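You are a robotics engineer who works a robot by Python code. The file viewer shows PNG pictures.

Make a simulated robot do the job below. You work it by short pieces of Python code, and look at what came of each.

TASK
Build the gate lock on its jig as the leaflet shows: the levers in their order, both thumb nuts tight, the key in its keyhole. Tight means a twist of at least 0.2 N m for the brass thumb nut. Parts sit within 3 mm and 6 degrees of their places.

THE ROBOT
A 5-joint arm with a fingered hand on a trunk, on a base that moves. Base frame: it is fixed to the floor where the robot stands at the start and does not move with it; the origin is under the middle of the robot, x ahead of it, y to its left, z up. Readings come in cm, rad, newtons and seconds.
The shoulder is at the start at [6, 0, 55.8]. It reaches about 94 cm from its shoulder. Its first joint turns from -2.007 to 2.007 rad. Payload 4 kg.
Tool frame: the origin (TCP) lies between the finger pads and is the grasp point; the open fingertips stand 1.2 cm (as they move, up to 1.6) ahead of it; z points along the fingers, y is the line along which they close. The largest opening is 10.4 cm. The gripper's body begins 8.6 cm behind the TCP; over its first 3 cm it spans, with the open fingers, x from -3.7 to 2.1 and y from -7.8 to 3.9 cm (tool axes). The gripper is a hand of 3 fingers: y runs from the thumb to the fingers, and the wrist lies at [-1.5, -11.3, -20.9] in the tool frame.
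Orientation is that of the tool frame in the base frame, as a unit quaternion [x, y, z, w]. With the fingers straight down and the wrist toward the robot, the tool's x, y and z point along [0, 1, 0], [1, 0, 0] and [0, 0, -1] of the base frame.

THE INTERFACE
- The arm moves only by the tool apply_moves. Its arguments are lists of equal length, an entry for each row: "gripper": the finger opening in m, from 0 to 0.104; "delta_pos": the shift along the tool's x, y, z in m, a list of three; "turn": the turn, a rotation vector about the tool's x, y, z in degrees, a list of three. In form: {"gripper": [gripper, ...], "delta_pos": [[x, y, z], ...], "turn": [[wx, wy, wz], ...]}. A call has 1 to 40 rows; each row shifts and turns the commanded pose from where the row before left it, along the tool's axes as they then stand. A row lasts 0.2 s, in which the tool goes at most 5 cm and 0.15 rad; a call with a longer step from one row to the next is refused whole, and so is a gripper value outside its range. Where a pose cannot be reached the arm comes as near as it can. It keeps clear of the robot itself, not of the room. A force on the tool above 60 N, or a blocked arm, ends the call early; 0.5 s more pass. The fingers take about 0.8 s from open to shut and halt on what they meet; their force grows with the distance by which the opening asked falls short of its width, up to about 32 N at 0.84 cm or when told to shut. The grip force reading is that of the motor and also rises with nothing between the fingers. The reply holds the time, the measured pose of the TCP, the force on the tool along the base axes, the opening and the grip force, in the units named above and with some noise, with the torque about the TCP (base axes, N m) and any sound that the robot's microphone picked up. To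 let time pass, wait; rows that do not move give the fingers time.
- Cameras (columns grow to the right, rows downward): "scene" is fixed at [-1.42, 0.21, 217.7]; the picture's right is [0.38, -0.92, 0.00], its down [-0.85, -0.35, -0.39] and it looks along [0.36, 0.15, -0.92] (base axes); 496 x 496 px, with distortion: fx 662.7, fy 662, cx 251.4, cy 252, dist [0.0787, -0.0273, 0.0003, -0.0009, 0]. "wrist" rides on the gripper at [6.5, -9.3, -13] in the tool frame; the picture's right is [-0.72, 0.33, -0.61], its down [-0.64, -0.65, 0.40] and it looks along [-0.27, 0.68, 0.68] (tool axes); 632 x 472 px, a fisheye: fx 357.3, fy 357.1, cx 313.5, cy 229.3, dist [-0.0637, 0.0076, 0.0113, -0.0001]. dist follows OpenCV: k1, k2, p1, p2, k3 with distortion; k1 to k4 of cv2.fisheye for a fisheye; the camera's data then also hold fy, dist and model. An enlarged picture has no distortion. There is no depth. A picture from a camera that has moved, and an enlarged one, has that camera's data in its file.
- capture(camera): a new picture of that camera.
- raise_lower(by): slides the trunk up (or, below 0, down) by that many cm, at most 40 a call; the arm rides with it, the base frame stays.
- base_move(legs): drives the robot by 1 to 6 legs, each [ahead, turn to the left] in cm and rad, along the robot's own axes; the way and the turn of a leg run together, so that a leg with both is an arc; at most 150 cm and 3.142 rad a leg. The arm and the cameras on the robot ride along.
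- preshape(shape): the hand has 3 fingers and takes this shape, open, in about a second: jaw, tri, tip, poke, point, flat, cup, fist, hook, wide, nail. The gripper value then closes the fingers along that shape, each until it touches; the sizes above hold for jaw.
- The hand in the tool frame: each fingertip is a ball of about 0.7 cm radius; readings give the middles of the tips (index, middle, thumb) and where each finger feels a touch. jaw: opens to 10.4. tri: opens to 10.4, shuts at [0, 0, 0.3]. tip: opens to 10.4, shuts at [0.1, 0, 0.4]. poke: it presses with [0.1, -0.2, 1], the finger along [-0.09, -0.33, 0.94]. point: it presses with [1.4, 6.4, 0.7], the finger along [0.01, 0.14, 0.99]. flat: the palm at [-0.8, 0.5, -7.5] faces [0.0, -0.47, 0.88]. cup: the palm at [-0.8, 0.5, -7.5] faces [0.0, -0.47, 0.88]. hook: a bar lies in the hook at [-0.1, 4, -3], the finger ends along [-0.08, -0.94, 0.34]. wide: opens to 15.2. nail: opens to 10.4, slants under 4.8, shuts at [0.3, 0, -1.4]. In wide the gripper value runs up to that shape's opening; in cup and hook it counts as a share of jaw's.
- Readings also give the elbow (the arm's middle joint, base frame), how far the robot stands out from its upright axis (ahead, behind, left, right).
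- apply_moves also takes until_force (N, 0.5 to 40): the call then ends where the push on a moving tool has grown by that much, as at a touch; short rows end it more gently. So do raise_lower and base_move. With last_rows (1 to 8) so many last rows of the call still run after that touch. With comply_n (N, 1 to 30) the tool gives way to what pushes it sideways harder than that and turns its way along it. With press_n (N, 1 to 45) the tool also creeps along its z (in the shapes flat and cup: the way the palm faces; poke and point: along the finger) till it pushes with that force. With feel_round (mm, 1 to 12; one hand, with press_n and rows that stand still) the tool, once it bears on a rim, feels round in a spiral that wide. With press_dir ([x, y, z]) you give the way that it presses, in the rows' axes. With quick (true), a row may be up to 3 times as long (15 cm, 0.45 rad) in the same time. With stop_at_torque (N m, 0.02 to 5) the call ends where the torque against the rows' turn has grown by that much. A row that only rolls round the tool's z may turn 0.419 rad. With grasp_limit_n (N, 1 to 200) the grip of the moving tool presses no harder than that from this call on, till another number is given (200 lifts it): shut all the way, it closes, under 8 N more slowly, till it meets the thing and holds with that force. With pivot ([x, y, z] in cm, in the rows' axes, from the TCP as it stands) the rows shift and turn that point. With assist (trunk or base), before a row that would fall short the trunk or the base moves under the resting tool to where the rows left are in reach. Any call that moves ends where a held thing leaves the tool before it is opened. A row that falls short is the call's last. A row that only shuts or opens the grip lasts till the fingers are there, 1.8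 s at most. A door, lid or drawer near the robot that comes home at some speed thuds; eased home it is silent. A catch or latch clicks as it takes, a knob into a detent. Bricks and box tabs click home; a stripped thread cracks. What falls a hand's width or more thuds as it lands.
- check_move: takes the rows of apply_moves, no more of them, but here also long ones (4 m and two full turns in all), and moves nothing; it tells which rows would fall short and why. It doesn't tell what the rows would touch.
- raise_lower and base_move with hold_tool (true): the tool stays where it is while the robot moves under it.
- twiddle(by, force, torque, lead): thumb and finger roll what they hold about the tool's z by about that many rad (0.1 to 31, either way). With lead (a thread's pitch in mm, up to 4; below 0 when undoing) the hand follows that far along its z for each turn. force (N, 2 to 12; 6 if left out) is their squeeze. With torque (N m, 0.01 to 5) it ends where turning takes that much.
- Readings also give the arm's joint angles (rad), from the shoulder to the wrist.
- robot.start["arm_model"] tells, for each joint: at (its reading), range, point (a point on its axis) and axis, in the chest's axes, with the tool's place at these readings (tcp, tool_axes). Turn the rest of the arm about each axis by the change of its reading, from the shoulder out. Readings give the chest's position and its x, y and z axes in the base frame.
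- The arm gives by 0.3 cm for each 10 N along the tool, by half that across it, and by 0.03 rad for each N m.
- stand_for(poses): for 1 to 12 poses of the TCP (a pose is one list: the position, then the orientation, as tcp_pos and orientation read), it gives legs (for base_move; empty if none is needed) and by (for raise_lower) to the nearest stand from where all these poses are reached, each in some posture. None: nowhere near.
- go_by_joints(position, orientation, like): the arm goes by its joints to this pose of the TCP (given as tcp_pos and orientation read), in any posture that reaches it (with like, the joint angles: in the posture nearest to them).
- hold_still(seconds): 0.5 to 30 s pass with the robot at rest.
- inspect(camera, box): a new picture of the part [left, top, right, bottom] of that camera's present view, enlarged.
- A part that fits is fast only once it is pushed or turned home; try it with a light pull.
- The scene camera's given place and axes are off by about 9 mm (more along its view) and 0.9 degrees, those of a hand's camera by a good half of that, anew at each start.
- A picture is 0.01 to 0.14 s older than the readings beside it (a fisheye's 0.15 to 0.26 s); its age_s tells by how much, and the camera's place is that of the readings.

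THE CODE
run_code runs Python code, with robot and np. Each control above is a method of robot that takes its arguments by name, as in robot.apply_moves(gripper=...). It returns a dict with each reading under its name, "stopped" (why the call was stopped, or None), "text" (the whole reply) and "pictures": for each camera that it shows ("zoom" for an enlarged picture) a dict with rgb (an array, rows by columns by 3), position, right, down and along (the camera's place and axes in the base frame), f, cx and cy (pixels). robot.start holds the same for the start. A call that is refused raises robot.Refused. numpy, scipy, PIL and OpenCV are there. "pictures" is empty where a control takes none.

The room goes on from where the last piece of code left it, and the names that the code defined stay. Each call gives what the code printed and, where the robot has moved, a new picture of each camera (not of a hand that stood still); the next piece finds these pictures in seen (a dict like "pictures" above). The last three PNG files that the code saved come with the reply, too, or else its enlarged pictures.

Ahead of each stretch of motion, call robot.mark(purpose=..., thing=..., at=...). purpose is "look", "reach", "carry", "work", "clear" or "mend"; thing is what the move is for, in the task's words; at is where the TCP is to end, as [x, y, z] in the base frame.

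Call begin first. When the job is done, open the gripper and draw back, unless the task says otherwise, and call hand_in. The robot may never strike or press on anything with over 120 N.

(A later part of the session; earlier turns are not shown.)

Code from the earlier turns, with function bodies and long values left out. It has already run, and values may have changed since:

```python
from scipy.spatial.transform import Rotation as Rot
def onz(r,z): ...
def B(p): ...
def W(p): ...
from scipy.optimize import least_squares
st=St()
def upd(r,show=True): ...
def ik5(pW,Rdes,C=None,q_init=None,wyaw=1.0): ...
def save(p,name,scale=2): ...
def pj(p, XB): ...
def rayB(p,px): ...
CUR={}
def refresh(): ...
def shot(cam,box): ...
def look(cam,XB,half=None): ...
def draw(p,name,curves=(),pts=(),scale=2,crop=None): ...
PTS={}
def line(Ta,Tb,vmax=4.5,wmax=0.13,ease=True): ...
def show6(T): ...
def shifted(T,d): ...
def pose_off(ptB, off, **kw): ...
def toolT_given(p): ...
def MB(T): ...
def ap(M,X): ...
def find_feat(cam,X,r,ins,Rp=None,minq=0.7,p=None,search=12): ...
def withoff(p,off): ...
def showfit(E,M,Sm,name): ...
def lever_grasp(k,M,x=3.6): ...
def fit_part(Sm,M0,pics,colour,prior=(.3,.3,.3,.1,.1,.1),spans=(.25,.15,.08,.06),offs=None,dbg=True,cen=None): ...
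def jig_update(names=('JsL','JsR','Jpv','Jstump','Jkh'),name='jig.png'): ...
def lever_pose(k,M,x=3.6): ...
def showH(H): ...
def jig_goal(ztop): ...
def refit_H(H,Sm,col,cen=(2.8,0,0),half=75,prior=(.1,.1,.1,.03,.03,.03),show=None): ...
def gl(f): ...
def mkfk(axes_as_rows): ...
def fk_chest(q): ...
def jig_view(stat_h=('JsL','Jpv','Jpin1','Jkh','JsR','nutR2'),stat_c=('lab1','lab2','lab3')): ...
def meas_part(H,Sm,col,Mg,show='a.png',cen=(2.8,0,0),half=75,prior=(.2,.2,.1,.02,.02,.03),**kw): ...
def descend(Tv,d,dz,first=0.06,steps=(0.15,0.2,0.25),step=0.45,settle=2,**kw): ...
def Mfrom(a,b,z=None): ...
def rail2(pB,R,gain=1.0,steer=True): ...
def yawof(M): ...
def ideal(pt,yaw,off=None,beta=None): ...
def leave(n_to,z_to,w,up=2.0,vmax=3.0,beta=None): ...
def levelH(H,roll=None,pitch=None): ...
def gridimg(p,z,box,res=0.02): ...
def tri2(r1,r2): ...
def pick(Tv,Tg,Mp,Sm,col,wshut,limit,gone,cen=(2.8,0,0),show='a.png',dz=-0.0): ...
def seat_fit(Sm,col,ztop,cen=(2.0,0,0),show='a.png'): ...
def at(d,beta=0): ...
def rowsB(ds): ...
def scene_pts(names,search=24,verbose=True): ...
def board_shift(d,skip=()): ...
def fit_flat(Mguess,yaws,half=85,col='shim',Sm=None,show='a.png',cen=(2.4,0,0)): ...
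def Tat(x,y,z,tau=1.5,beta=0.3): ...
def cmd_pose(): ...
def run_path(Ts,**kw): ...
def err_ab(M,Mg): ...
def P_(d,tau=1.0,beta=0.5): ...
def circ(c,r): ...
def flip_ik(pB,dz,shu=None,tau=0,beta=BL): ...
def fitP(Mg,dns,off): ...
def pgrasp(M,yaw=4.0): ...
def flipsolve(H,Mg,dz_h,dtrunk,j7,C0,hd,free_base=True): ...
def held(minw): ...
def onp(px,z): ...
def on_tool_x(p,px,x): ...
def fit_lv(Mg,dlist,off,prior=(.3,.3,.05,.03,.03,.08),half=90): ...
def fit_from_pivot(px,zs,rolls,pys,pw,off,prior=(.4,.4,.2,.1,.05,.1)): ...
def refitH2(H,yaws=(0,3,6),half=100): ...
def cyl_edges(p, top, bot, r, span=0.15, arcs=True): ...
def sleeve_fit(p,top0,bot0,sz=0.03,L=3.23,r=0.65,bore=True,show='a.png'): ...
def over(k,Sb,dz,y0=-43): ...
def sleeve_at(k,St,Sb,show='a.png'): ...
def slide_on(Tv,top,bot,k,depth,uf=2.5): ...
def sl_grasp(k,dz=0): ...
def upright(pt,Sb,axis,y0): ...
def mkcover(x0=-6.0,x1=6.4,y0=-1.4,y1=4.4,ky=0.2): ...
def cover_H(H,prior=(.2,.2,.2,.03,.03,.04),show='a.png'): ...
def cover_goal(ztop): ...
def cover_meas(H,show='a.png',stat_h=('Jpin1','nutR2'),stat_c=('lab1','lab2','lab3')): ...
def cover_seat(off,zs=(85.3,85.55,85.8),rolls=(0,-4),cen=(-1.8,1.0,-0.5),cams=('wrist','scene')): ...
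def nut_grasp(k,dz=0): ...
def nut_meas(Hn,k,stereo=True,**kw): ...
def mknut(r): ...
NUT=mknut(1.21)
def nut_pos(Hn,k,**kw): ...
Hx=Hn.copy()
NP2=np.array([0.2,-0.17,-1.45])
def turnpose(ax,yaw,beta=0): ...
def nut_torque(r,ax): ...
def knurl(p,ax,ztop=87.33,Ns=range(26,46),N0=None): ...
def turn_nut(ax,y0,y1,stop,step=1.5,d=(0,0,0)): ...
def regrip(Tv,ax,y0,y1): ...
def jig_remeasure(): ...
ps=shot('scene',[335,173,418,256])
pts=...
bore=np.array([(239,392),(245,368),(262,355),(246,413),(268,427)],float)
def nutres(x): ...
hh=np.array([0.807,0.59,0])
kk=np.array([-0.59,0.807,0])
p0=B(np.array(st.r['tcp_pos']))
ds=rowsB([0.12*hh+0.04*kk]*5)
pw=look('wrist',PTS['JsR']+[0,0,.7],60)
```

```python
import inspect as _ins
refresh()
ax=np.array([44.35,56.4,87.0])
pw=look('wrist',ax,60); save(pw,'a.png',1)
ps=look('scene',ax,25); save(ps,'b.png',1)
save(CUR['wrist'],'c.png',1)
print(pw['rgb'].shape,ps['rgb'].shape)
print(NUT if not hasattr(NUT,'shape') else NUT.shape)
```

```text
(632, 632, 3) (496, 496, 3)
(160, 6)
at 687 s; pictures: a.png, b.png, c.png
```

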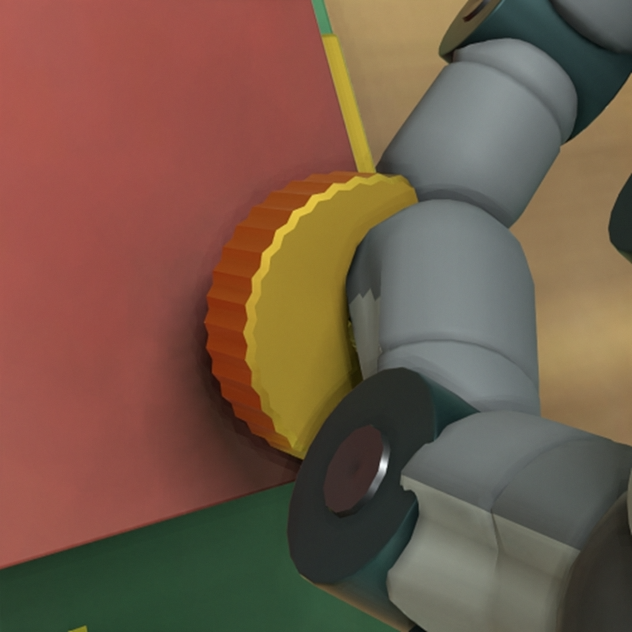

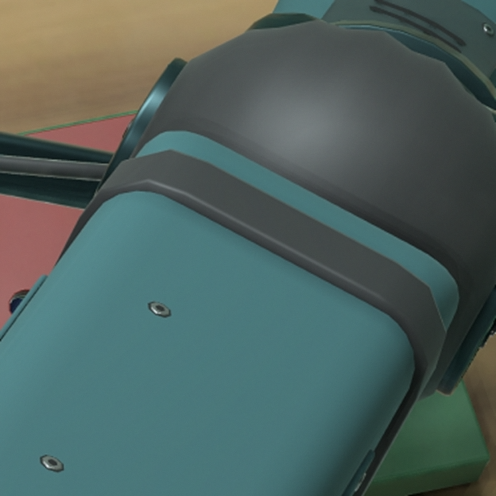

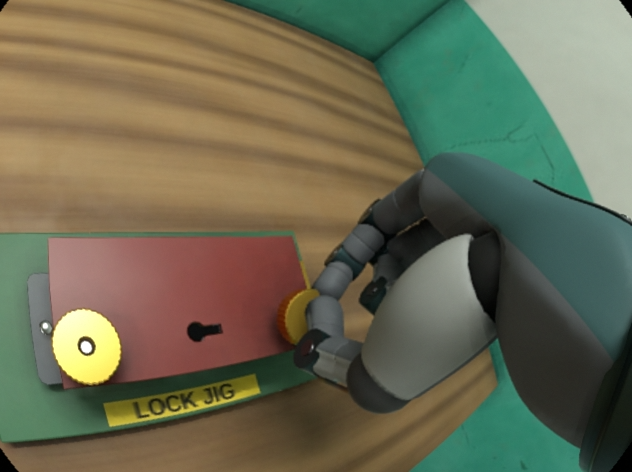

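```python
jig_remeasure_backup=dict(PTS)
Tv,off=jig_view(stat_h=('Jpin1',))
pw=withoff(look('wrist',ax,45),off); save(pw,'a.png',2)
print(np.unique(np.round(np.c_[np.hypot(NUT[:,0],NUT[:,1]),NUT[:,2]],2),axis=0))
print(ap(MB(Tv),np.array(st.r['fingertips'])))
f=find_feat('wrist',PTS['nut1'],0.32,0,p=withoff(look('wrist',PTS['nut1'],50),off),search=18,minq=0.4); print(onz(rayB(f[0],f[1]),87.33),f[3])
```

```text
jig ['lab1', 'lab2', 'lab3', 'Jpin1'] res 1.71 vision [ 45.05  56.57  86.93 -43.65  -0.03   0.09] est [ 44.99  56.52  87.06 -43.61  -0.16   0.27]
[[0.32 0.  ]
 [1.21 0.  ]]
[[45.06 57.23 88.1 ]
 [45.33 55.78 92.24]
 [44.28 56.02 88.4 ]]
[34.81 56.29 87.33] 1.0
at 693 s; pictures: a.png
```

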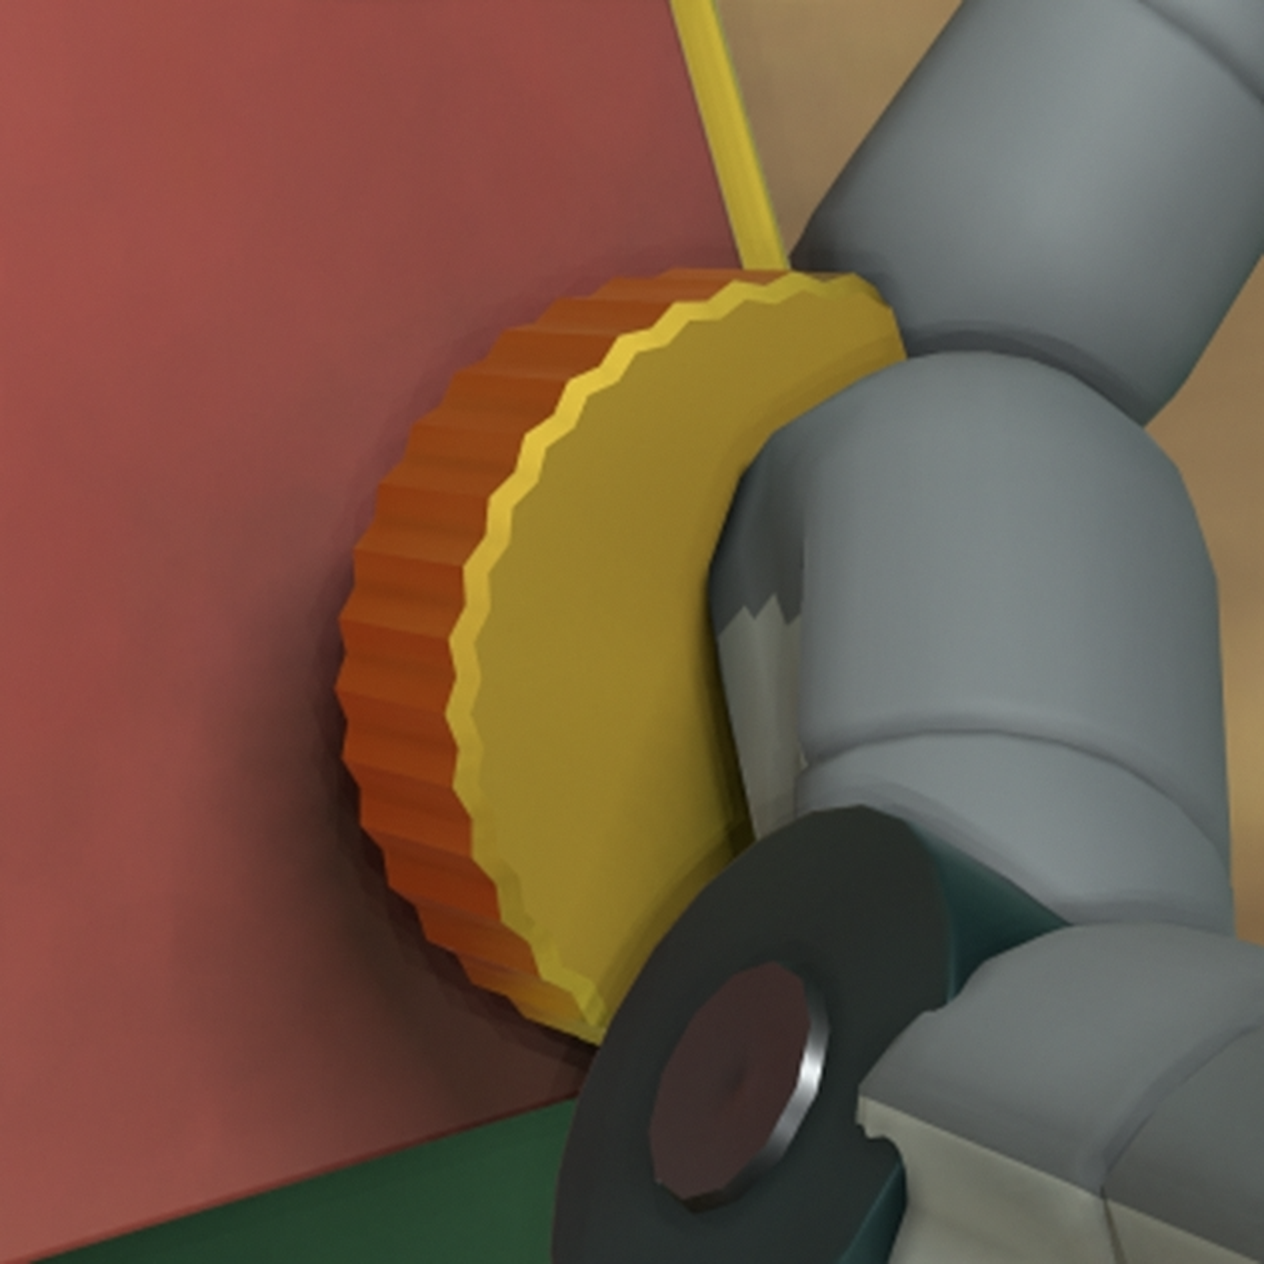

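```python
from scipy.optimize import least_squares
top=np.array([(795,274),(735,282),(675,303),(620,337),(569,380),(525,435),(490,498),(463,567),(449,638),(445,712),(454,783),(472,853),(500,920),(541,978)])/2-.25
bot=np.array([(667,270),(610,279),(556,299),(503,330),(455,373),(413,427),(380,485),(355,549),(340,618),(335,690),(343,758),(362,825),(388,888),(425,940)])/2-.25
def toothres(x,h=None,N=36):
    R=Rot.from_rotvec([x[3],x[4],0]).as_matrix(); a=x[5]+np.arange(len(top))*2*np.pi/N; hh_=x[6] if h is None else h
    P=np.c_[1.3*np.cos(a),1.3*np.sin(a),0*a-0.05]
    return np.r_[(pj(pw,x[:3]+P@R.T)-top).ravel(),(pj(pw,x[:3]+(P-[0,0,hh_])@R.T)-bot).ravel()]
for N in (36,32,30,40):
  for h in (None,0.95):
    s=least_squares(toothres,[44.35,56.4,87.8,0,0,1.5,1.0],kwargs=dict(h=h,N=N)); R=Rot.from_rotvec([s.x[3],s.x[4],0]).as_matrix()
    print(N,h,s.x.round(2),'axis',R[:,2].round(3),'tilt',np.degrees(np.arccos(R[2,2])).round(1),'rms',np.sqrt(np.mean(s.fun**2)).round(2),'bottom',(s.x[:3]-1.5*R[:,2]).round(2))
```

```text
36 None [44.16 56.08 87.78  0.27 -0.21  1.48  0.87] axis [-0.21 -0.27  0.94] tilt 19.7 rms 0.67 bottom [44.47 56.48 86.37]
36 0.95 [44.16 56.08 87.82  0.26 -0.25  1.48  1.  ] axis [-0.24 -0.26  0.94] tilt 20.6 rms 0.86 bottom [44.52 56.46 86.41]
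32 None [44.94 56.29 86.57  0.34 -0.05  1.36  0.7 ] axis [-0.04 -0.34  0.94] tilt 19.8 rms 2.76 bottom [45.   56.8  85.16]
32 0.95 [44.98 56.27 86.63  0.29 -0.2   1.34  1.  ] axis [-0.19 -0.28  0.94] tilt 19.8 rms 3.78 bottom [45.27 56.69 85.22]
30 None [45.32 56.41 85.96  0.38  0.03  1.3   0.65] axis [ 0.03 -0.38  0.93] tilt 22.1 rms 4.19 bottom [45.27 56.97 84.57]
30 0.95 [45.44 56.38 85.98  0.31 -0.16  1.27  1.  ] axis [-0.16 -0.3   0.94] tilt 19.7 rms 5.74 bottom [45.68 56.83 84.56]
40 None [43.42 55.91 88.88  0.24 -0.32  1.58  1.04] axis [-0.31 -0.23  0.92] tilt 22.6 rms 2.39 bottom [43.88 56.25 87.49]
40 0.95 [43.43 55.91 88.84  0.24 -0.29  1.59  1.  ] axis [-0.28 -0.24  0.93] tilt 21.6 rms 2.44 bottom [43.85 56.27 87.44]
at 693 s; pictures: none, as the robot has not moved
```

```python
for r in st.log[-14:]:
    print(r['time'],B(np.array(r['tcp_pos'])).round(2),'F',B(np.array(r.get('mean force',r['contact_force']))).round(1),'T',B(np.array(r['torque'])).round(2),r['grip_width'],r['grasp_force'],r['fingertips'][0],r['fingertips'][2],r.get('touch'))
r=upd(robot.hold_still(seconds=0.5),False); print(B(np.array(r['mean force'])),B(np.array(r['torque'])),r.get('touch'))
print(ap(MB(Tv),np.array([r['touch'][0],r['touch'][2]],float)))
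print(PTS['JsR'],PTS['JsL'],PTS['nut1'])
```

```text
646.0 [34.78 56.38 85.51] F [ 2.1 -0.8  0.2] T [ 0.02 -0.05  0.11] 1.58 23.8 [0.66, 1.34, -1.4] [0.83, -1.78, -1.5] [[0.59, 1.1, -1.35], None, [0.8, -1.3, -1.53]]
646.5 [34.76 56.54 85.65] F [-11.1   3.5   0.1] T [-0.04 -0.2  -0.03] 1.38 23.4 [0.5, 1.29, -1.38] [1.19, -1.66, -1.48] [[0.41, 0.84, -1.45], None, [0.94, -1.27, -1.51]]
647.0 [34.73 56.44 85.7 ] F [-19.7   4.1   0.4] T [-0.08 -0.32  0.01] 1.4 23.8 [0.36, 1.34, -1.31] [1.08, -1.6, -1.56] [[0.26, 1.02, -1.41], None, [0.8, -1.31, -1.59]]
648.7 [34.85 56.43 85.63] F [-7.6  0.4  0.6] T [-0.02 -0.01  0.01] 3.97 0.1 [0.11, 2.56, -1.39] [0.13, -2.77, -1.48] None
652.0 [21.89 57.62 89.35] F [ 0.1 -0.1  0. ] T [ 0.01  0.01 -0.02] 3.92 0.1 [0.11, 2.56, -1.39] [0.13, -2.77, -1.48] None
654.3 [-12.12  57.97  89.41] F [-0.4  0.1 -0.2] T [0.06 0.01 0.02] 3.92 0.0 [0.11, 2.56, -1.39] [0.13, -2.77, -1.48] None
655.9 [-12.69  58.15  82.03] F [-0.2  0.2 -0.3] T [-0.01 -0.03  0.02] 3.91 0.0 [0.11, 2.56, -1.39] [0.13, -2.77, -1.48] None
657.6 [-12.61  57.93  80.58] F [ 1.3 -2.   1.1] T [ 0.1   0.02 -0.05] 3.66 0.0 [0.01, 2.48, -1.44] [0.03, -2.59, -1.5] [[0.36, 4.63, -1.42], None, None]
659.3 [-12.62  57.97  80.56] F [ 0.2 -0.2  0.1] T [-0.02  0.02  0.02] 1.89 5.4 [0.31, 1.77, -1.31] [0.25, -1.91, -1.51] [[0.24, 1.21, -1.23], None, [0.35, -1.28, -1.48]]
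664.5 [44.6  56.17 87.39] F [ 0.1  0.1 -0.2] T [ 0.02 -0.01 -0.02] 1.87 4.9 [0.31, 1.77, -1.31] [0.25, -1.91, -1.51] [[0.26, 1.2, -1.28], None, [0.34, -1.29, -1.48]]
666.9 [44.75 55.95 86.98] F [-0.1  0.3 -0.4] T [0.   0.04 0.03] 1.87 5.1 [0.31, 1.77, -1.31] [0.25, -1.91, -1.51] [[0.31, 1.2, -1.35], None, [0.34, -1.3, -1.55]]
668.8 [44.38 55.8  86.7 ] F [-6.6 -5.4  5.1] T [-0.07  0.11  0.05] 1.42 5.6 [0.23, 1.28, -1.4] [0.29, -1.76, -1.38] [[0.27, 1.1, -1.2], None, [0.42, -1.41, -0.67]]
674.5 [44.69 55.92 86.95] F [ 1.5 -0.4  5.2] T [-0.13  0.1   0.05] 0.4 4.8 [0.36, 0.64, -1.49] [0.11, -1.21, -1.53] None
682.6 [44.93 56.56 87.07] F [ 1.7 -7.   2.4] T [-0.07  0.01  0.01] 0.01 2.3 [0.45, 0.48, -1.17] [0.18, -0.93, -1.47] [[0.32, 0.17, -0.4], None, [0.07, -0.65, -0.84]]
[-0.77 -2.41 -0.53] [-0.09  0.03  0.03] [[0.22, 0.22, -0.29], None, [0.2, -0.79, -0.87]]
[[45.04 56.88 87.22]
 [44.36 56.14 87.8 ]]
[44.47 56.37 86.93] [34.86 56.24 86.93] [34.86 56.24 87.33]
at 696 s; pictures: scene, wrist
```

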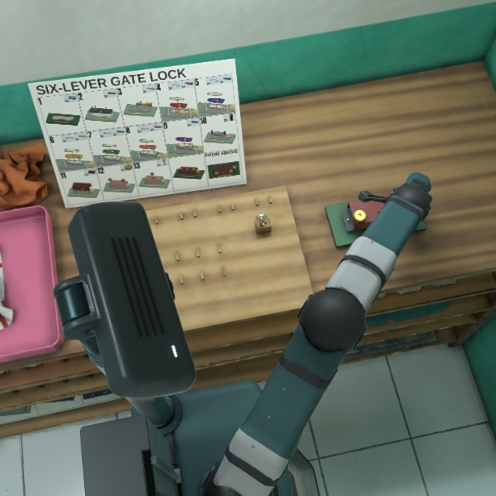

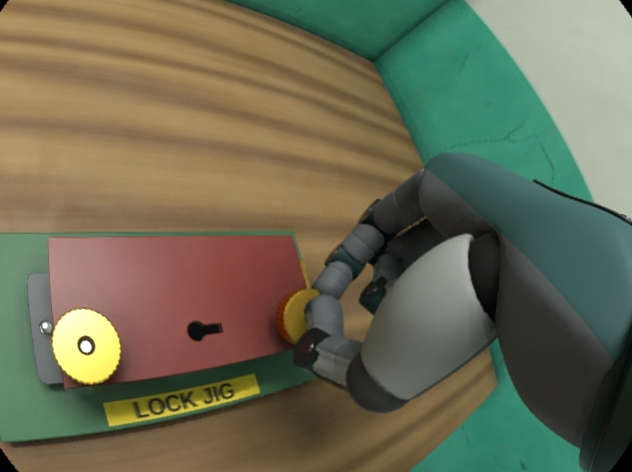

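```python
robot.mark(purpose='mend',thing='second thumb nut',at=W(np.array([45.75,57.35,87.1])).tolist())
r=robot.apply_moves(gripper=[.006,.012,.012,.012,.012,.012,.012],delta_pos=[[0,.002,0],[0,.0028,0],[0,.002,0],[0,.002,0],[0,.002,0],[0,0,0],[0,0,0]],turn=[[0,0,0]]*7,press_n=2); st.grip=.012; upd(r)
print(r['fingertips'],r.get('touch'))
Tv,off=jig_view(stat_h=('Jpin1',))
pw=withoff(look('wrist',ax,45),off); save(pw,'a.png',2)
print(ap(MB(Tv),np.array(st.r['fingertips'])))
```

```text
t 698.2 tcpB [45.86 57.26 87.2 ] ytb [-43.77  -0.17   0.15] F [-1.19  0.21  2.4 ] w 1.26 gf 0.0 base [-8.33  5.32] -0.65 stop None
    mean force: [-0.63, 0.64, 1.59] | fingertips: [[0.28, 1.36, -1.31], [-0.93, -0.45, -4.8], [0.3, -1.42, -1.53]] | touch: [-, -, [0.1, -1.16, -0.88]] | joints allow a turn about the tool's z of: [0.0, 0.0]
[[0.28, 1.36, -1.31], [-0.93, -0.45, -4.8], [0.3, -1.42, -1.53]] [None, None, [0.1, -1.16, -0.88]]
  jig ['lab1', 'lab2', 'lab3'] res 0.19 vision [ 45.81  57.36  86.99 -43.64  -0.1    0.05] est [ 45.88  57.24  87.17 -43.72  -0.18   0.06]
[[46.55 58.54 88.29]
 [46.17 56.41 91.79]
 [44.61 56.55 88.52]]
at 698 s; pictures: scene, wrist, a.png
```

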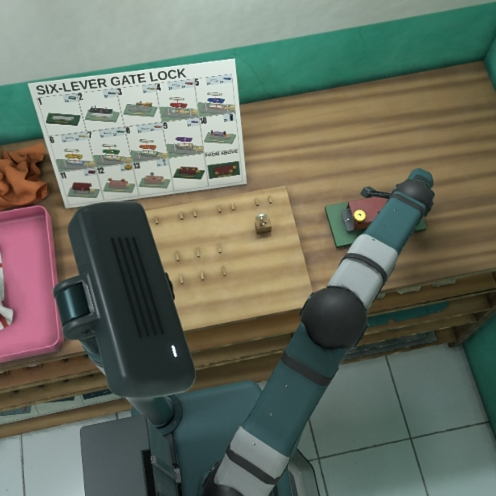

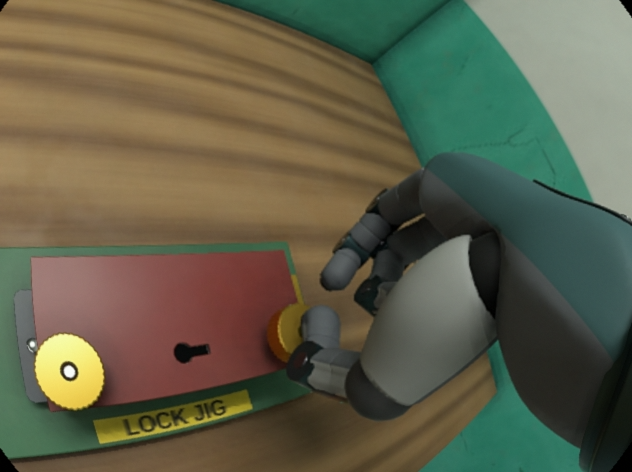

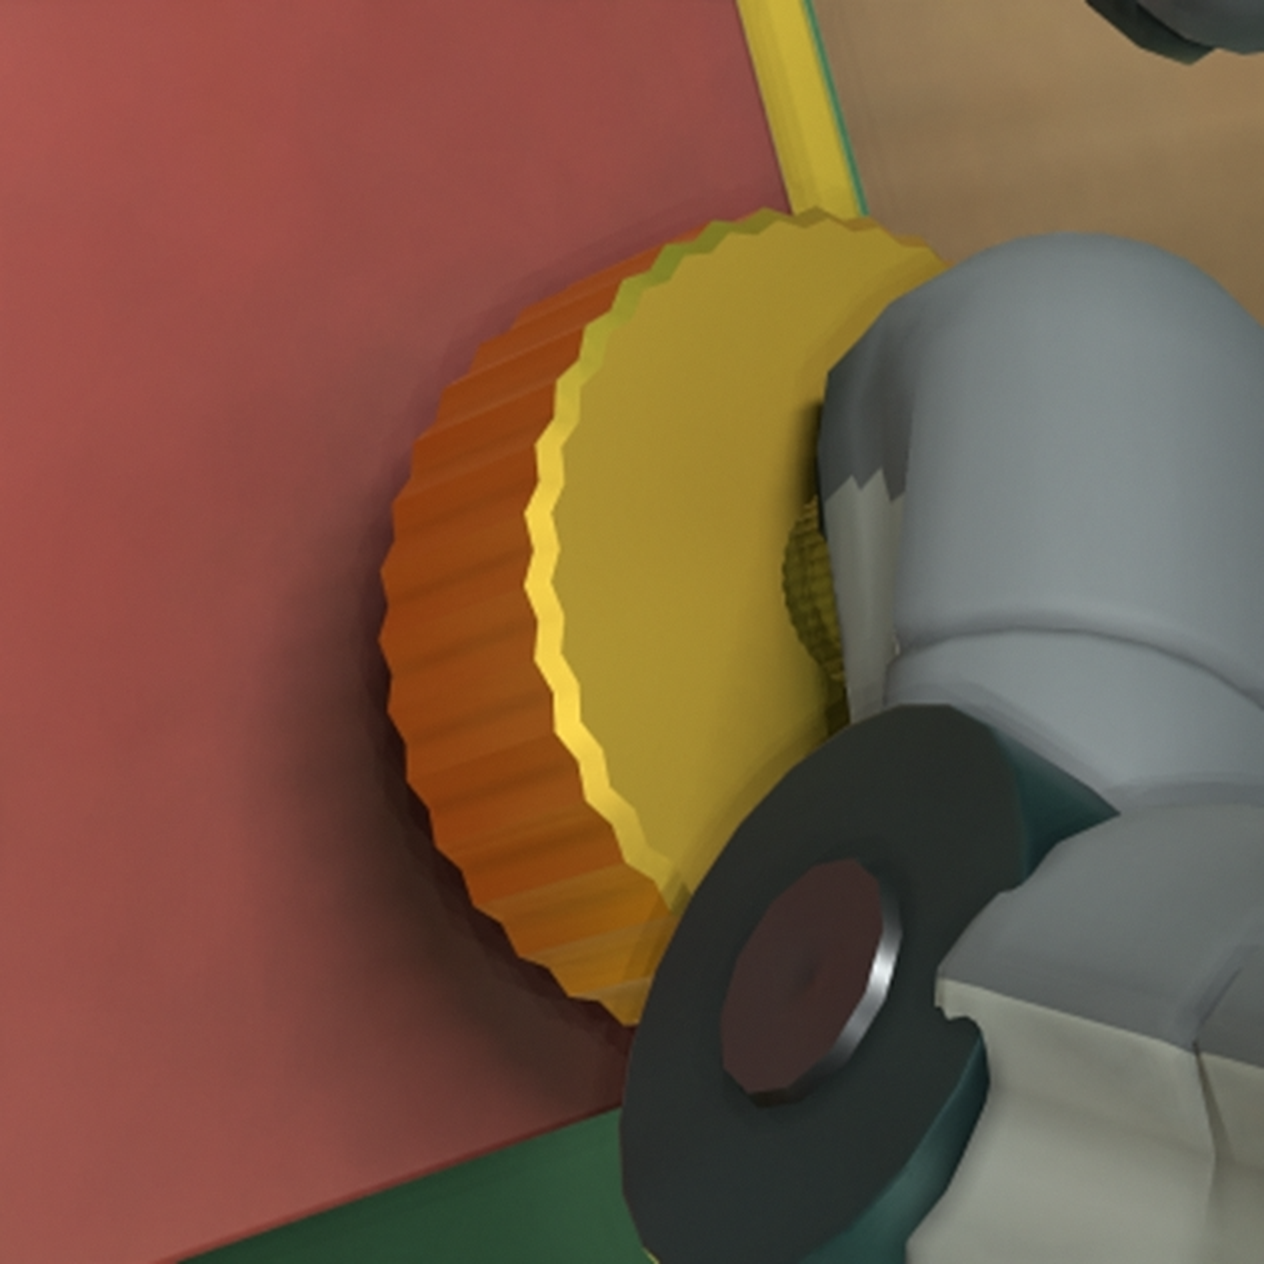

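```python
top=np.array([(620,283),(585,325),(556,379),(535,443),(524,513),(524,586),(533,660),(554,732),(584,800),(624,860)])/2-.25
bot=np.array([(480,345),(443,388),(414,443),(393,503),(381,570),(378,640),(387,710),(405,780),(433,845),(472,905)])/2-.25
for h in (None,0.87):
    s=least_squares(toothres,[44.35,56.4,87.8,0,0,2,1.0],kwargs=dict(h=h)); R=Rot.from_rotvec([s.x[3],s.x[4],0]).as_matrix()
    print(h,s.x.round(2),'axis',R[:,2].round(3),'tilt',np.degrees(np.arccos(R[2,2])).round(1),'rms',np.sqrt(np.mean(s.fun**2)).round(2),'bottom',(s.x[:3]-1.5*R[:,2]).round(2))
f=find_feat('wrist',PTS['nut1'],0.32,0,p=withoff(look('wrist',PTS['nut1'],50),off),search=18,minq=0.4); print(onz(rayB(f[0],f[1]),87.33),f[3])
print(Hx,NP2)
```

```text
None [44.39 56.41 87.67  0.    0.01  2.06  0.87] axis [ 0.01 -0.    1.  ] tilt 0.4 rms 0.44 bottom [44.38 56.41 86.17]
0.87 [44.39 56.4  87.67  0.    0.01  2.06  1.  ] axis [ 0.01 -0.    1.  ] tilt 0.5 rms 0.44 bottom [44.38 56.41 86.17]
[34.76 56.32 87.33] 1.0
[[-1.   -0.09 -0.   -0.2 ]
 [-0.09  1.    0.   -0.16]
 [ 0.    0.   -1.   -1.85]
 [ 0.    0.    0.    1.  ]] [ 0.2  -0.17 -1.45]
at 698 s; pictures: 3260_zoom.png
```

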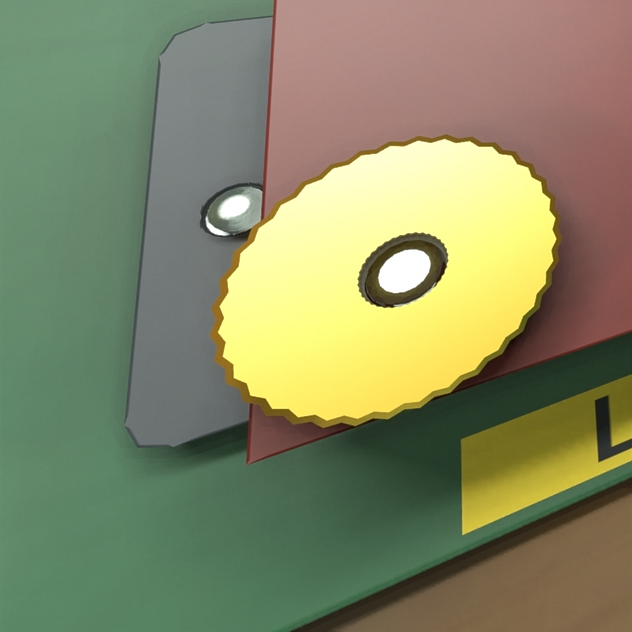

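```python
axR=np.array([44.39,56.41,87.2])
Tg=pose_off(axR,NP2,y0=-43); print(show6(Tg))
robot.mark(purpose='reach',thing='second thumb nut',at=Tg[:3,3].tolist())
q,Ta=ik5(Tv[:3,3],Tv[:3,:3],wyaw=1.0); Ta[:3,3]=Tv[:3,3]
Th=shifted(Tg,[0,0,1.75])
Ts=[Ta,shifted(Ta,[0,0,.25]),shifted(Ta,[0,0,.5])]+line(shifted(Ta,[0,0,.5]),Th,0.45,0.03,ease=False)[1:]+[shifted(Tg,[0,0,1.4]),shifted(Tg,[0,0,1.0])]
g=[.012,.012]+[.024]+[.036]*(len(Ts)-4)+[.036]*2
print(len(Ts),len(g))
r=run_path(Ts,grip=g,settle=2,check=False)
print(r['fingertips'],r.get('touch'))
Tv,off=jig_view(stat_h=('Jpin1',))
pw=withoff(look('wrist',axR,55),off); save(pw,'a.png',2)
f=find_feat('wrist',np.r_[axR[:2],87.72],0.32,0,p=pw,search=18,minq=0.4); print(onz(rayB(f[0],f[1]),87.72),f[3])
print('pinch',ap(MB(Tv),NP2)-axR)
```

```text
[ 44.65  56.39  85.75 -43.83  -0.     0.  ]
9 10
t 700.3 tcpB [44.63 56.37 86.77] ytb [-43.61  -0.09   0.07] F [-0.35  0.73 -0.8 ] w 3.45 gf 0.1 base [-8.25  5.33] -0.66 stop None
    mean force: [0.2, -0.34, 0.08] | fingertips: [[0.15, 2.51, -1.24], [-0.93, -0.45, -4.8], [0.21, -2.61, -1.49]] | joints allow a turn about the tool's z of: [0.0, 0.0]
[[0.15, 2.51, -1.24], [-0.93, -0.45, -4.8], [0.21, -2.61, -1.49]] None
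  jig ['lab1', 'lab2', 'lab3', 'Jpin1'] res 0.49 vision [ 44.65  56.45  86.74 -43.55   0.02   0.13] est [ 44.65  56.33  86.87 -43.64  -0.07   0.24]
[44.37 56.4  87.72] 1.0
pinch [0.   0.06 0.99]
at 700 s; pictures: scene, wrist, a.png
```

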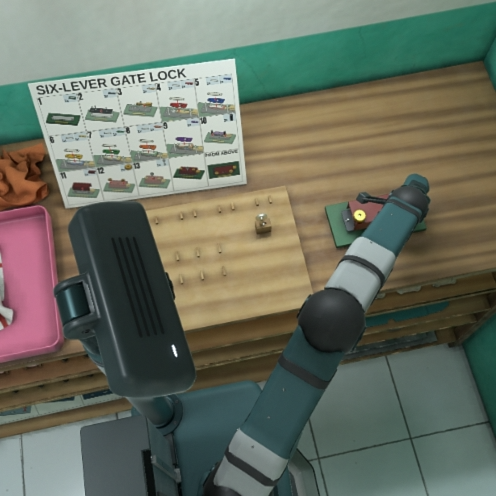

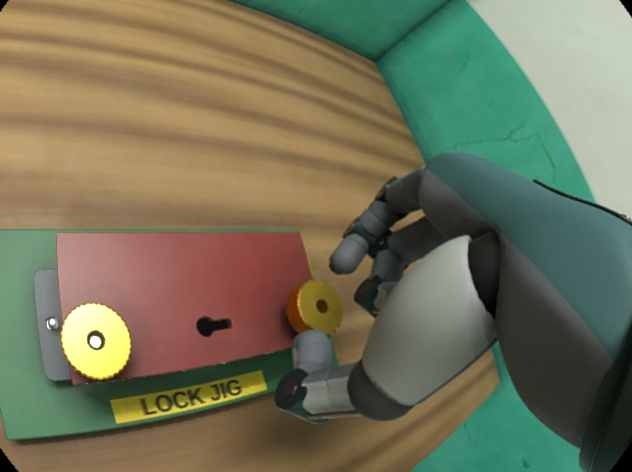

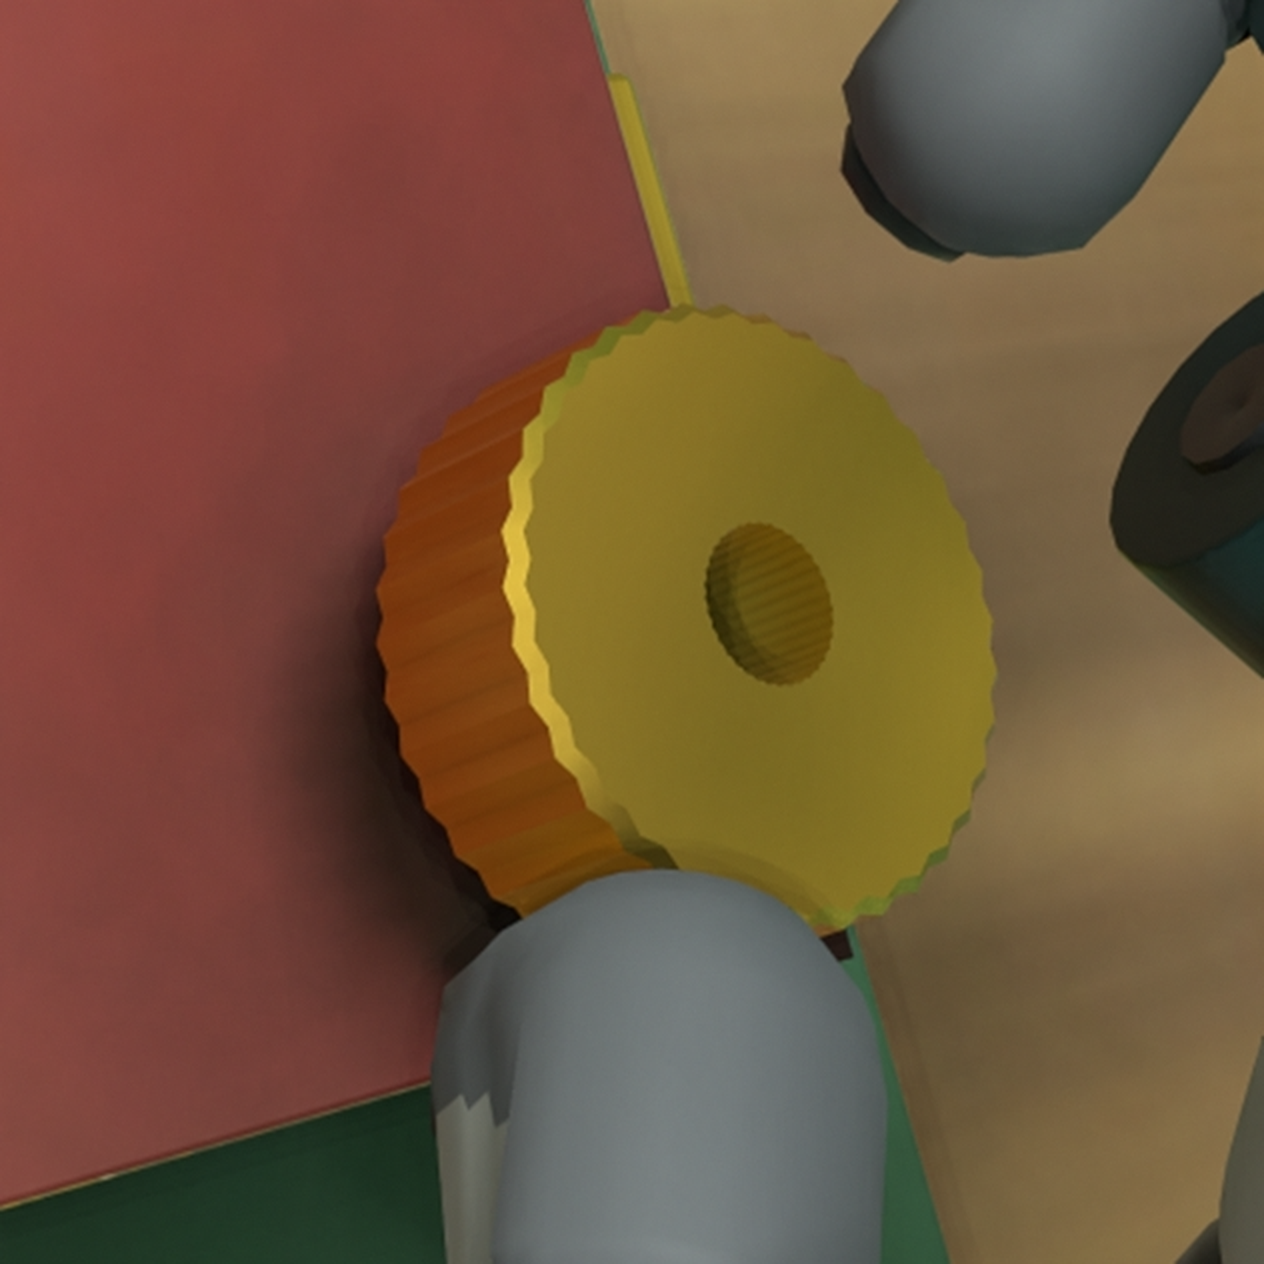

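```python
r=descend(Tv,(-0.02,-0.06),1.0,first=0.3,steps=(0.35,),step=0.35,settle=2,grasp_limit_n=8)
Tv,off=jig_view(stat_h=('Jpin1',)); e=ap(MB(Tv),NP2)-axR; print('pinch',e,r.get('touch'))
if np.abs(e).max()<0.17 and not r.get('touch'):
    robot.mark(purpose='work',thing='second thumb nut',at=(Tg[:3,3]-[0,0,.4]).tolist())
    import time; t0=time.time()
    r=upd(robot.twiddle(by=6.0,force=6,lead=1.5)); print(r['text'],time.time()-t0)
    Tv,off=jig_view(stat_h=('Jpin1',))
    pw=withoff(look('wrist',axR,55),off); save(pw,'a.png',2)
```

```text
t 701.6 tcpB [44.73 56.31 85.7 ] ytb [-43.77  -0.09   0.07] F [ 0.08 -0.42 -0.5 ] w 3.45 gf 0.1 base [-8.25  5.34] -0.66 stop None
    mean force: [-0.13, -0.02, 0.26] | fingertips: [[0.15, 2.51, -1.24], [-0.93, -0.45, -4.8], [0.21, -2.61, -1.49]] | joints allow a turn about the tool's z of: [0.0, 0.0]
  jig ['lab1', 'lab2', 'lab3', 'Jpin1'] res 0.41 vision [ 44.7   56.42  85.62 -43.6   -0.08   0.06] est [ 44.7   56.39  85.72 -43.64  -0.07   0.08]
pinch [ 0.05  0.03 -0.13] None
t 730.5 tcpB [44.61 56.22 85.75] ytb [-43.68  -0.17   0.15] F [-0.81 -0.29 -0.7 ] w 2.64 gf 0.0 base [-8.25  5.33] -0.65 stop None
    mean force: [-0.17, -0.97, -0.01] | fingertips: [[0.95, 1.94, -1.3], [-0.89, -0.36, -5.1], [-0.41, -2.25, -1.49]] | fingers rolled: 5.952 | strokes: 13
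time: 730.5
tcp_pos: [71.6, -5.0, 85.75]
orientation: [0.762, 0.648, -0.002, 0.0]
contact_force: [-0.7, 0.5, -0.7]
mean force: [-0.17, -0.97, -0.01]
torque: [-0.04, 0.02, -0.03]
grip_width: 2.64
grasp_force: 0.0
shape: nail
fingertips: [[0.95, 1.94, -1.3], [-0.89, -0.36, -5.1], [-0.41, -2.25, -1.49]]
joint angles: [-0.819, 0.778, 0.0, 1.381, 0.0, 0.339, -0.002]
elbow: [29.04, 0.68, 123.39]
trunk travel left (down, up): [-53.1, 45.9]
robot x, y, heading: [-0.38, 9.8, -0.979]
stands out: [56.8, 28.6, 57.8, 32.6]
chest position: [-0.27, 9.82, 101.77]
chest axes: [[0.5562, -0.8311, 0.0], [0.8311, 0.5562, -0.0002], [0.0002, 0.0001, 1.0]]
fingers rolled: 5.952
strokes: 13 284.4192180633545
  jig ['lab1', 'lab2', 'lab3', 'Jpin1'] res 0.44 vision [ 44.61  56.44  85.59 -43.59  -0.09   0.13] est [ 44.65  56.34  85.74 -43.63  -0.07   0.13]
at 731 s; pictures: scene, wrist, a.png
```

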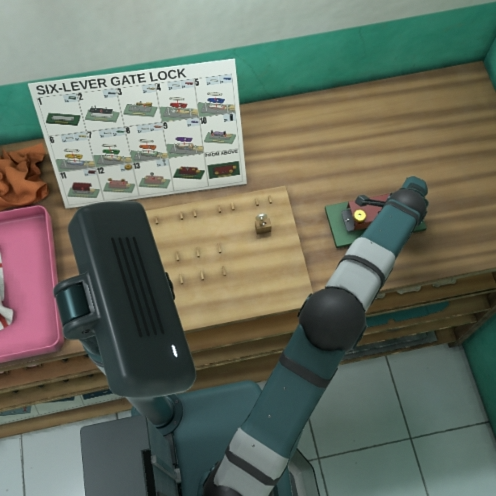

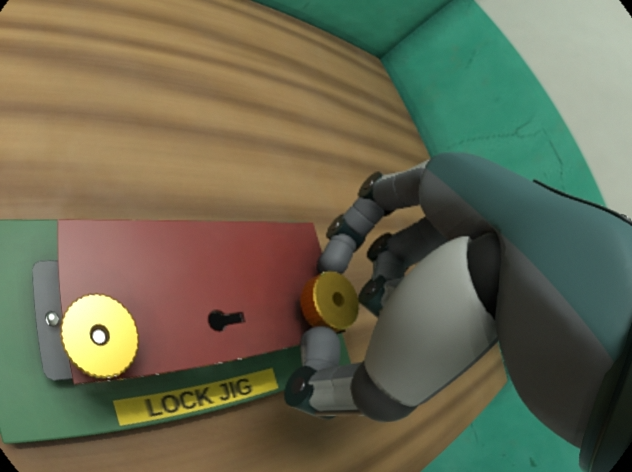

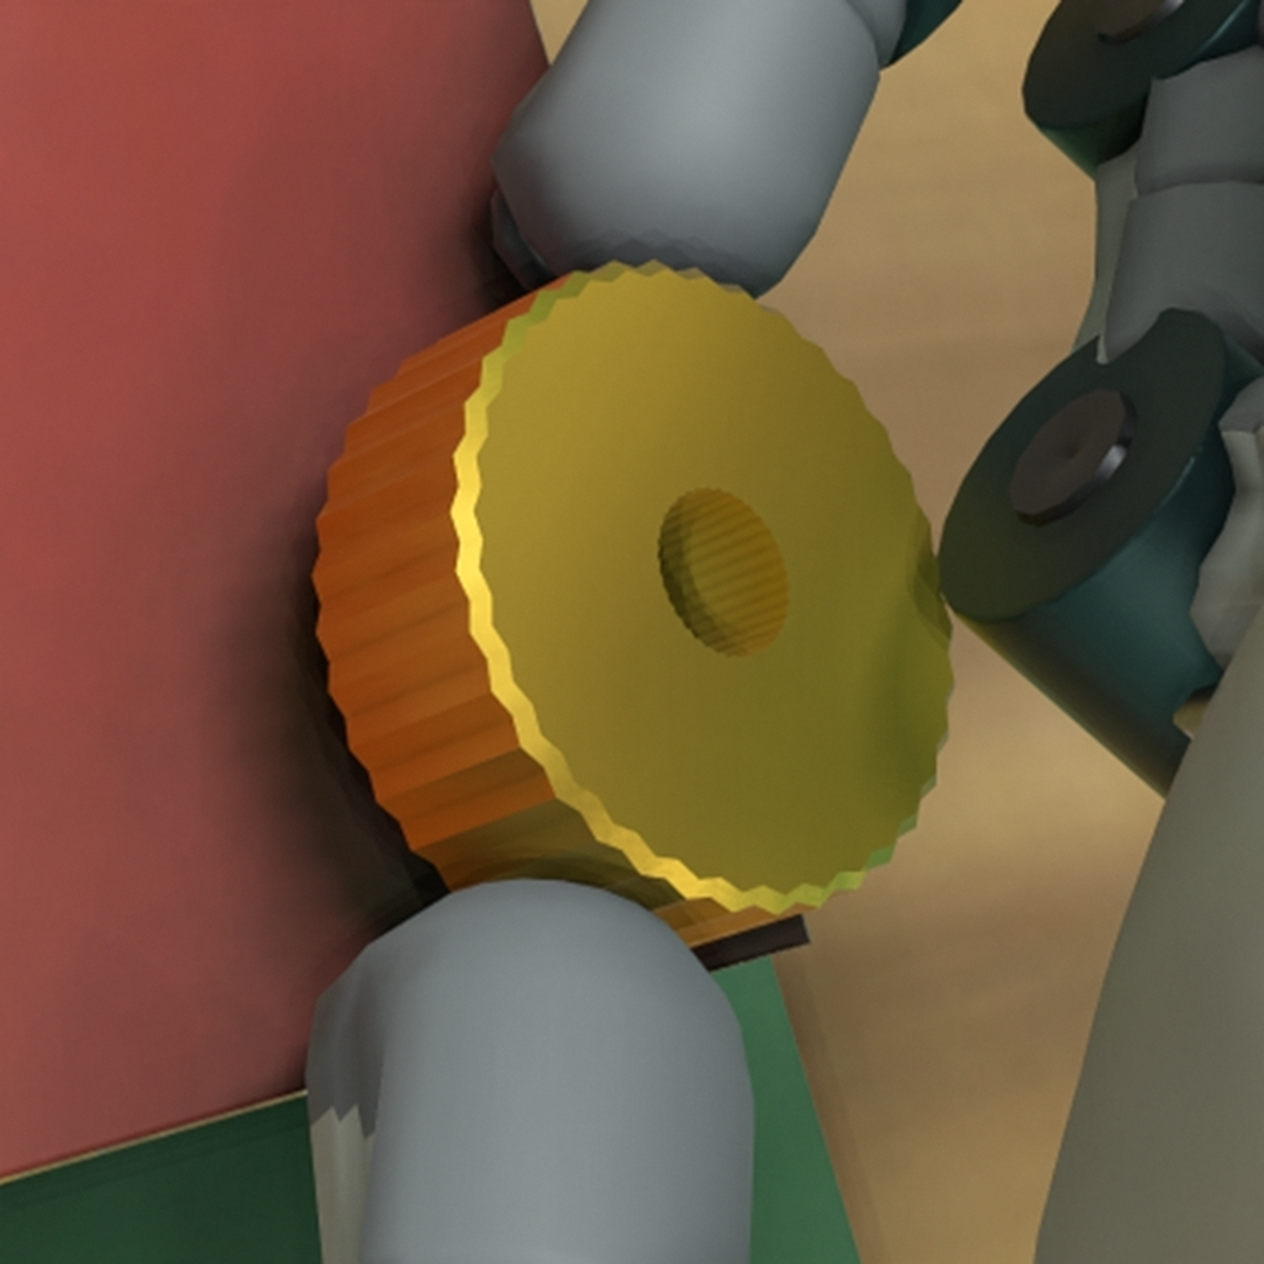

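```python
def nutz(off,ax=axR):
    p=withoff(look('wrist',ax,55),off); f=find_feat('wrist',np.r_[ax[:2],87.55],0.32,0,p=p,search=24,minq=0.4)
    o,d=rayB(p,f[1]); c=np.array([44.37,56.40]); t=((c-o[:2])@d[:2])/(d[:2]@d[:2]); Y=o+t*d
    print('top z',Y[2].round(3),'miss',(Y[:2]-c).round(3),'q',f[3]); return p
p=nutz(off)
f=find_feat('wrist',PTS['nut1'],0.32,0,p=withoff(look('wrist',PTS['nut1'],50),off),search=18,minq=0.4); print(onz(rayB(f[0],f[1]),87.33),f[3])
save(p,'a.png',1)
```

```text
top z 87.611 miss [-0.    0.02] q 1.0
[34.78 56.33 87.33] 1.0
at 731 s; pictures: a.png
```

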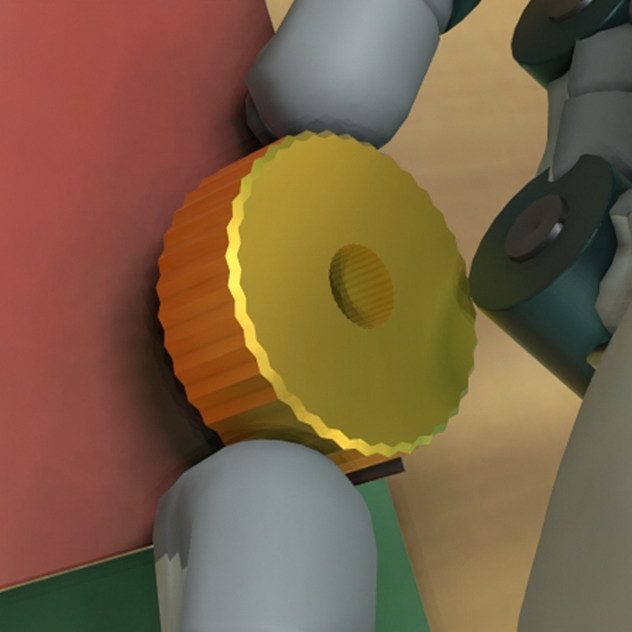

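```python
t0=time.time()
r=upd(robot.twiddle(by=6.0,force=6,lead=1.5)); print(r['text'][-200:],time.time()-t0)
Tv,off=jig_view(stat_h=('Jpin1',)); p=nutz(off); save(p,'a.png',1); print('pinch',ap(MB(Tv),NP2)-axR)
```

```text
t 758.9 tcpB [44.67 56.23 85.49] ytb [-43.68  -0.17   0.15] F [-0.22  0.39 -0.5 ] w 2.49 gf 0.1 base [-8.27  5.33] -0.65 stop None
    mean force: [-2.24, -0.63, -0.17] | fingertips: [[0.91, 2.09, -1.3], [-0.91, -0.36, -4.98], [-0.53, -2.02, -1.39]] | touch: [-, -, [-0.22, -1.4, -1.46]] | fingers rolled: 5.952 | strokes: 13
]
stands out: [56.8, 28.6, 57.7, 32.6]
chest position: [-0.28, 9.83, 101.77]
chest axes: [[0.5562, -0.8311, 0.0001], [0.8311, 0.5562, -0.0002], [0.0001, 0.0002, 1.0]]
fingers rolled: 5.952
strokes: 13 332.6043510437012
  jig ['lab1', 'lab2', 'lab3', 'Jpin1'] res 0.35 vision [ 44.64  56.4   85.43 -43.63  -0.16   0.03] est [ 44.62  56.3   85.57 -43.63  -0.08   0.07]
top z 87.47 miss [-0.    0.02] q 1.0
pinch [-0.02  0.01 -0.32]
at 759 s; pictures: scene, wrist, a.png
```

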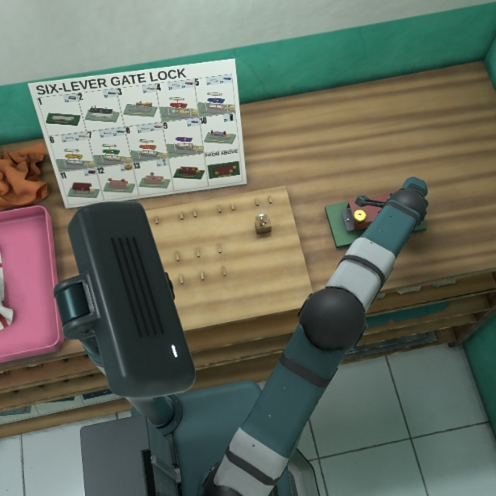

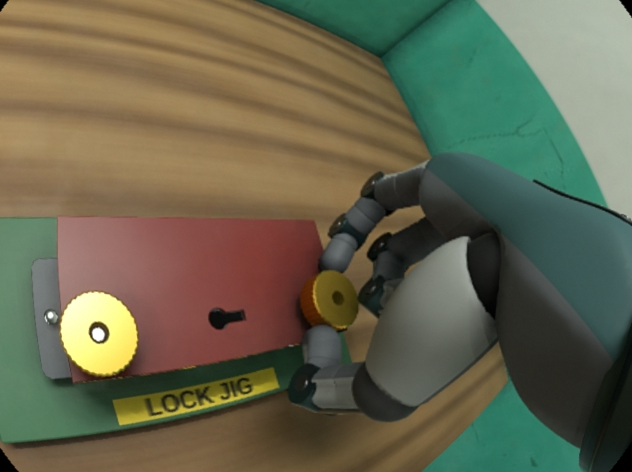

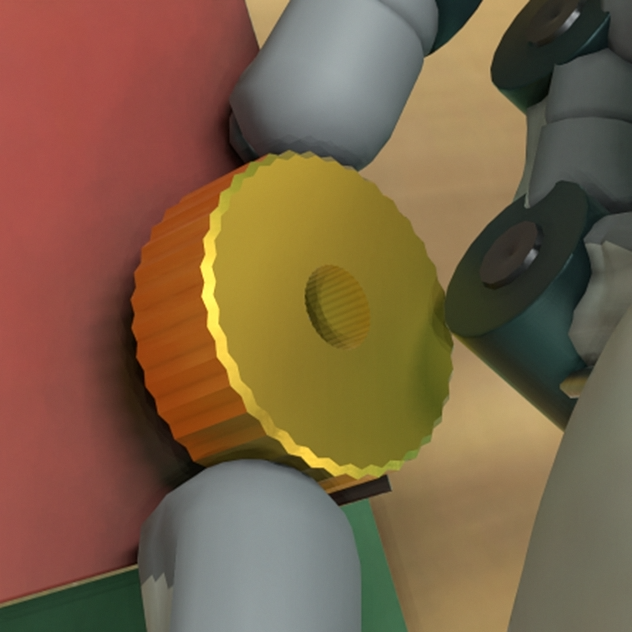

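```python
t0=time.time()
r=upd(robot.twiddle(by=6.3,force=6,lead=0.5)); print(r['text'][-200:],time.time()-t0)
Tv,off=jig_view(stat_h=('Jpin1',)); p=nutz(off); save(p,'a.png',1); print('pinch',ap(MB(Tv),NP2)-axR)
```

```text
t 787.5 tcpB [44.69 56.22 85.45] ytb [-43.68  -0.17   0.15] F [-0.06 -0.08 -0.3 ] w 2.68 gf 0.0 base [-8.27  5.33] -0.65 stop None
    mean force: [-1.79, -0.65, 0.24] | fingertips: [[0.68, 2.1, -1.21], [-0.86, -0.34, -5.11], [-0.22, -2.06, -1.54]] | touch: [-, -, [-0.06, -1.41, -1.48]] | fingers rolled: 6.283 | strokes: 13
979]
stands out: [56.8, 28.6, 57.5, 32.6]
chest position: [-0.28, 9.83, 101.77]
chest axes: [[0.5561, -0.8311, 0.0], [0.8311, 0.5561, -0.0002], [0.0002, 0.0001, 1.0]]
fingers rolled: 6.283
strokes: 13 350.3013713359833
  jig ['lab1', 'lab2', 'lab3', 'Jpin1'] res 0.46 vision [ 44.64  56.38  85.39 -43.63  -0.17   0.02] est [ 44.63  56.28  85.49 -43.63  -0.07   0.19]
top z 87.346 miss [-0.    0.02] q 0.95
pinch [-0.01 -0.01 -0.36]
at 787 s; pictures: scene, wrist, a.png
```

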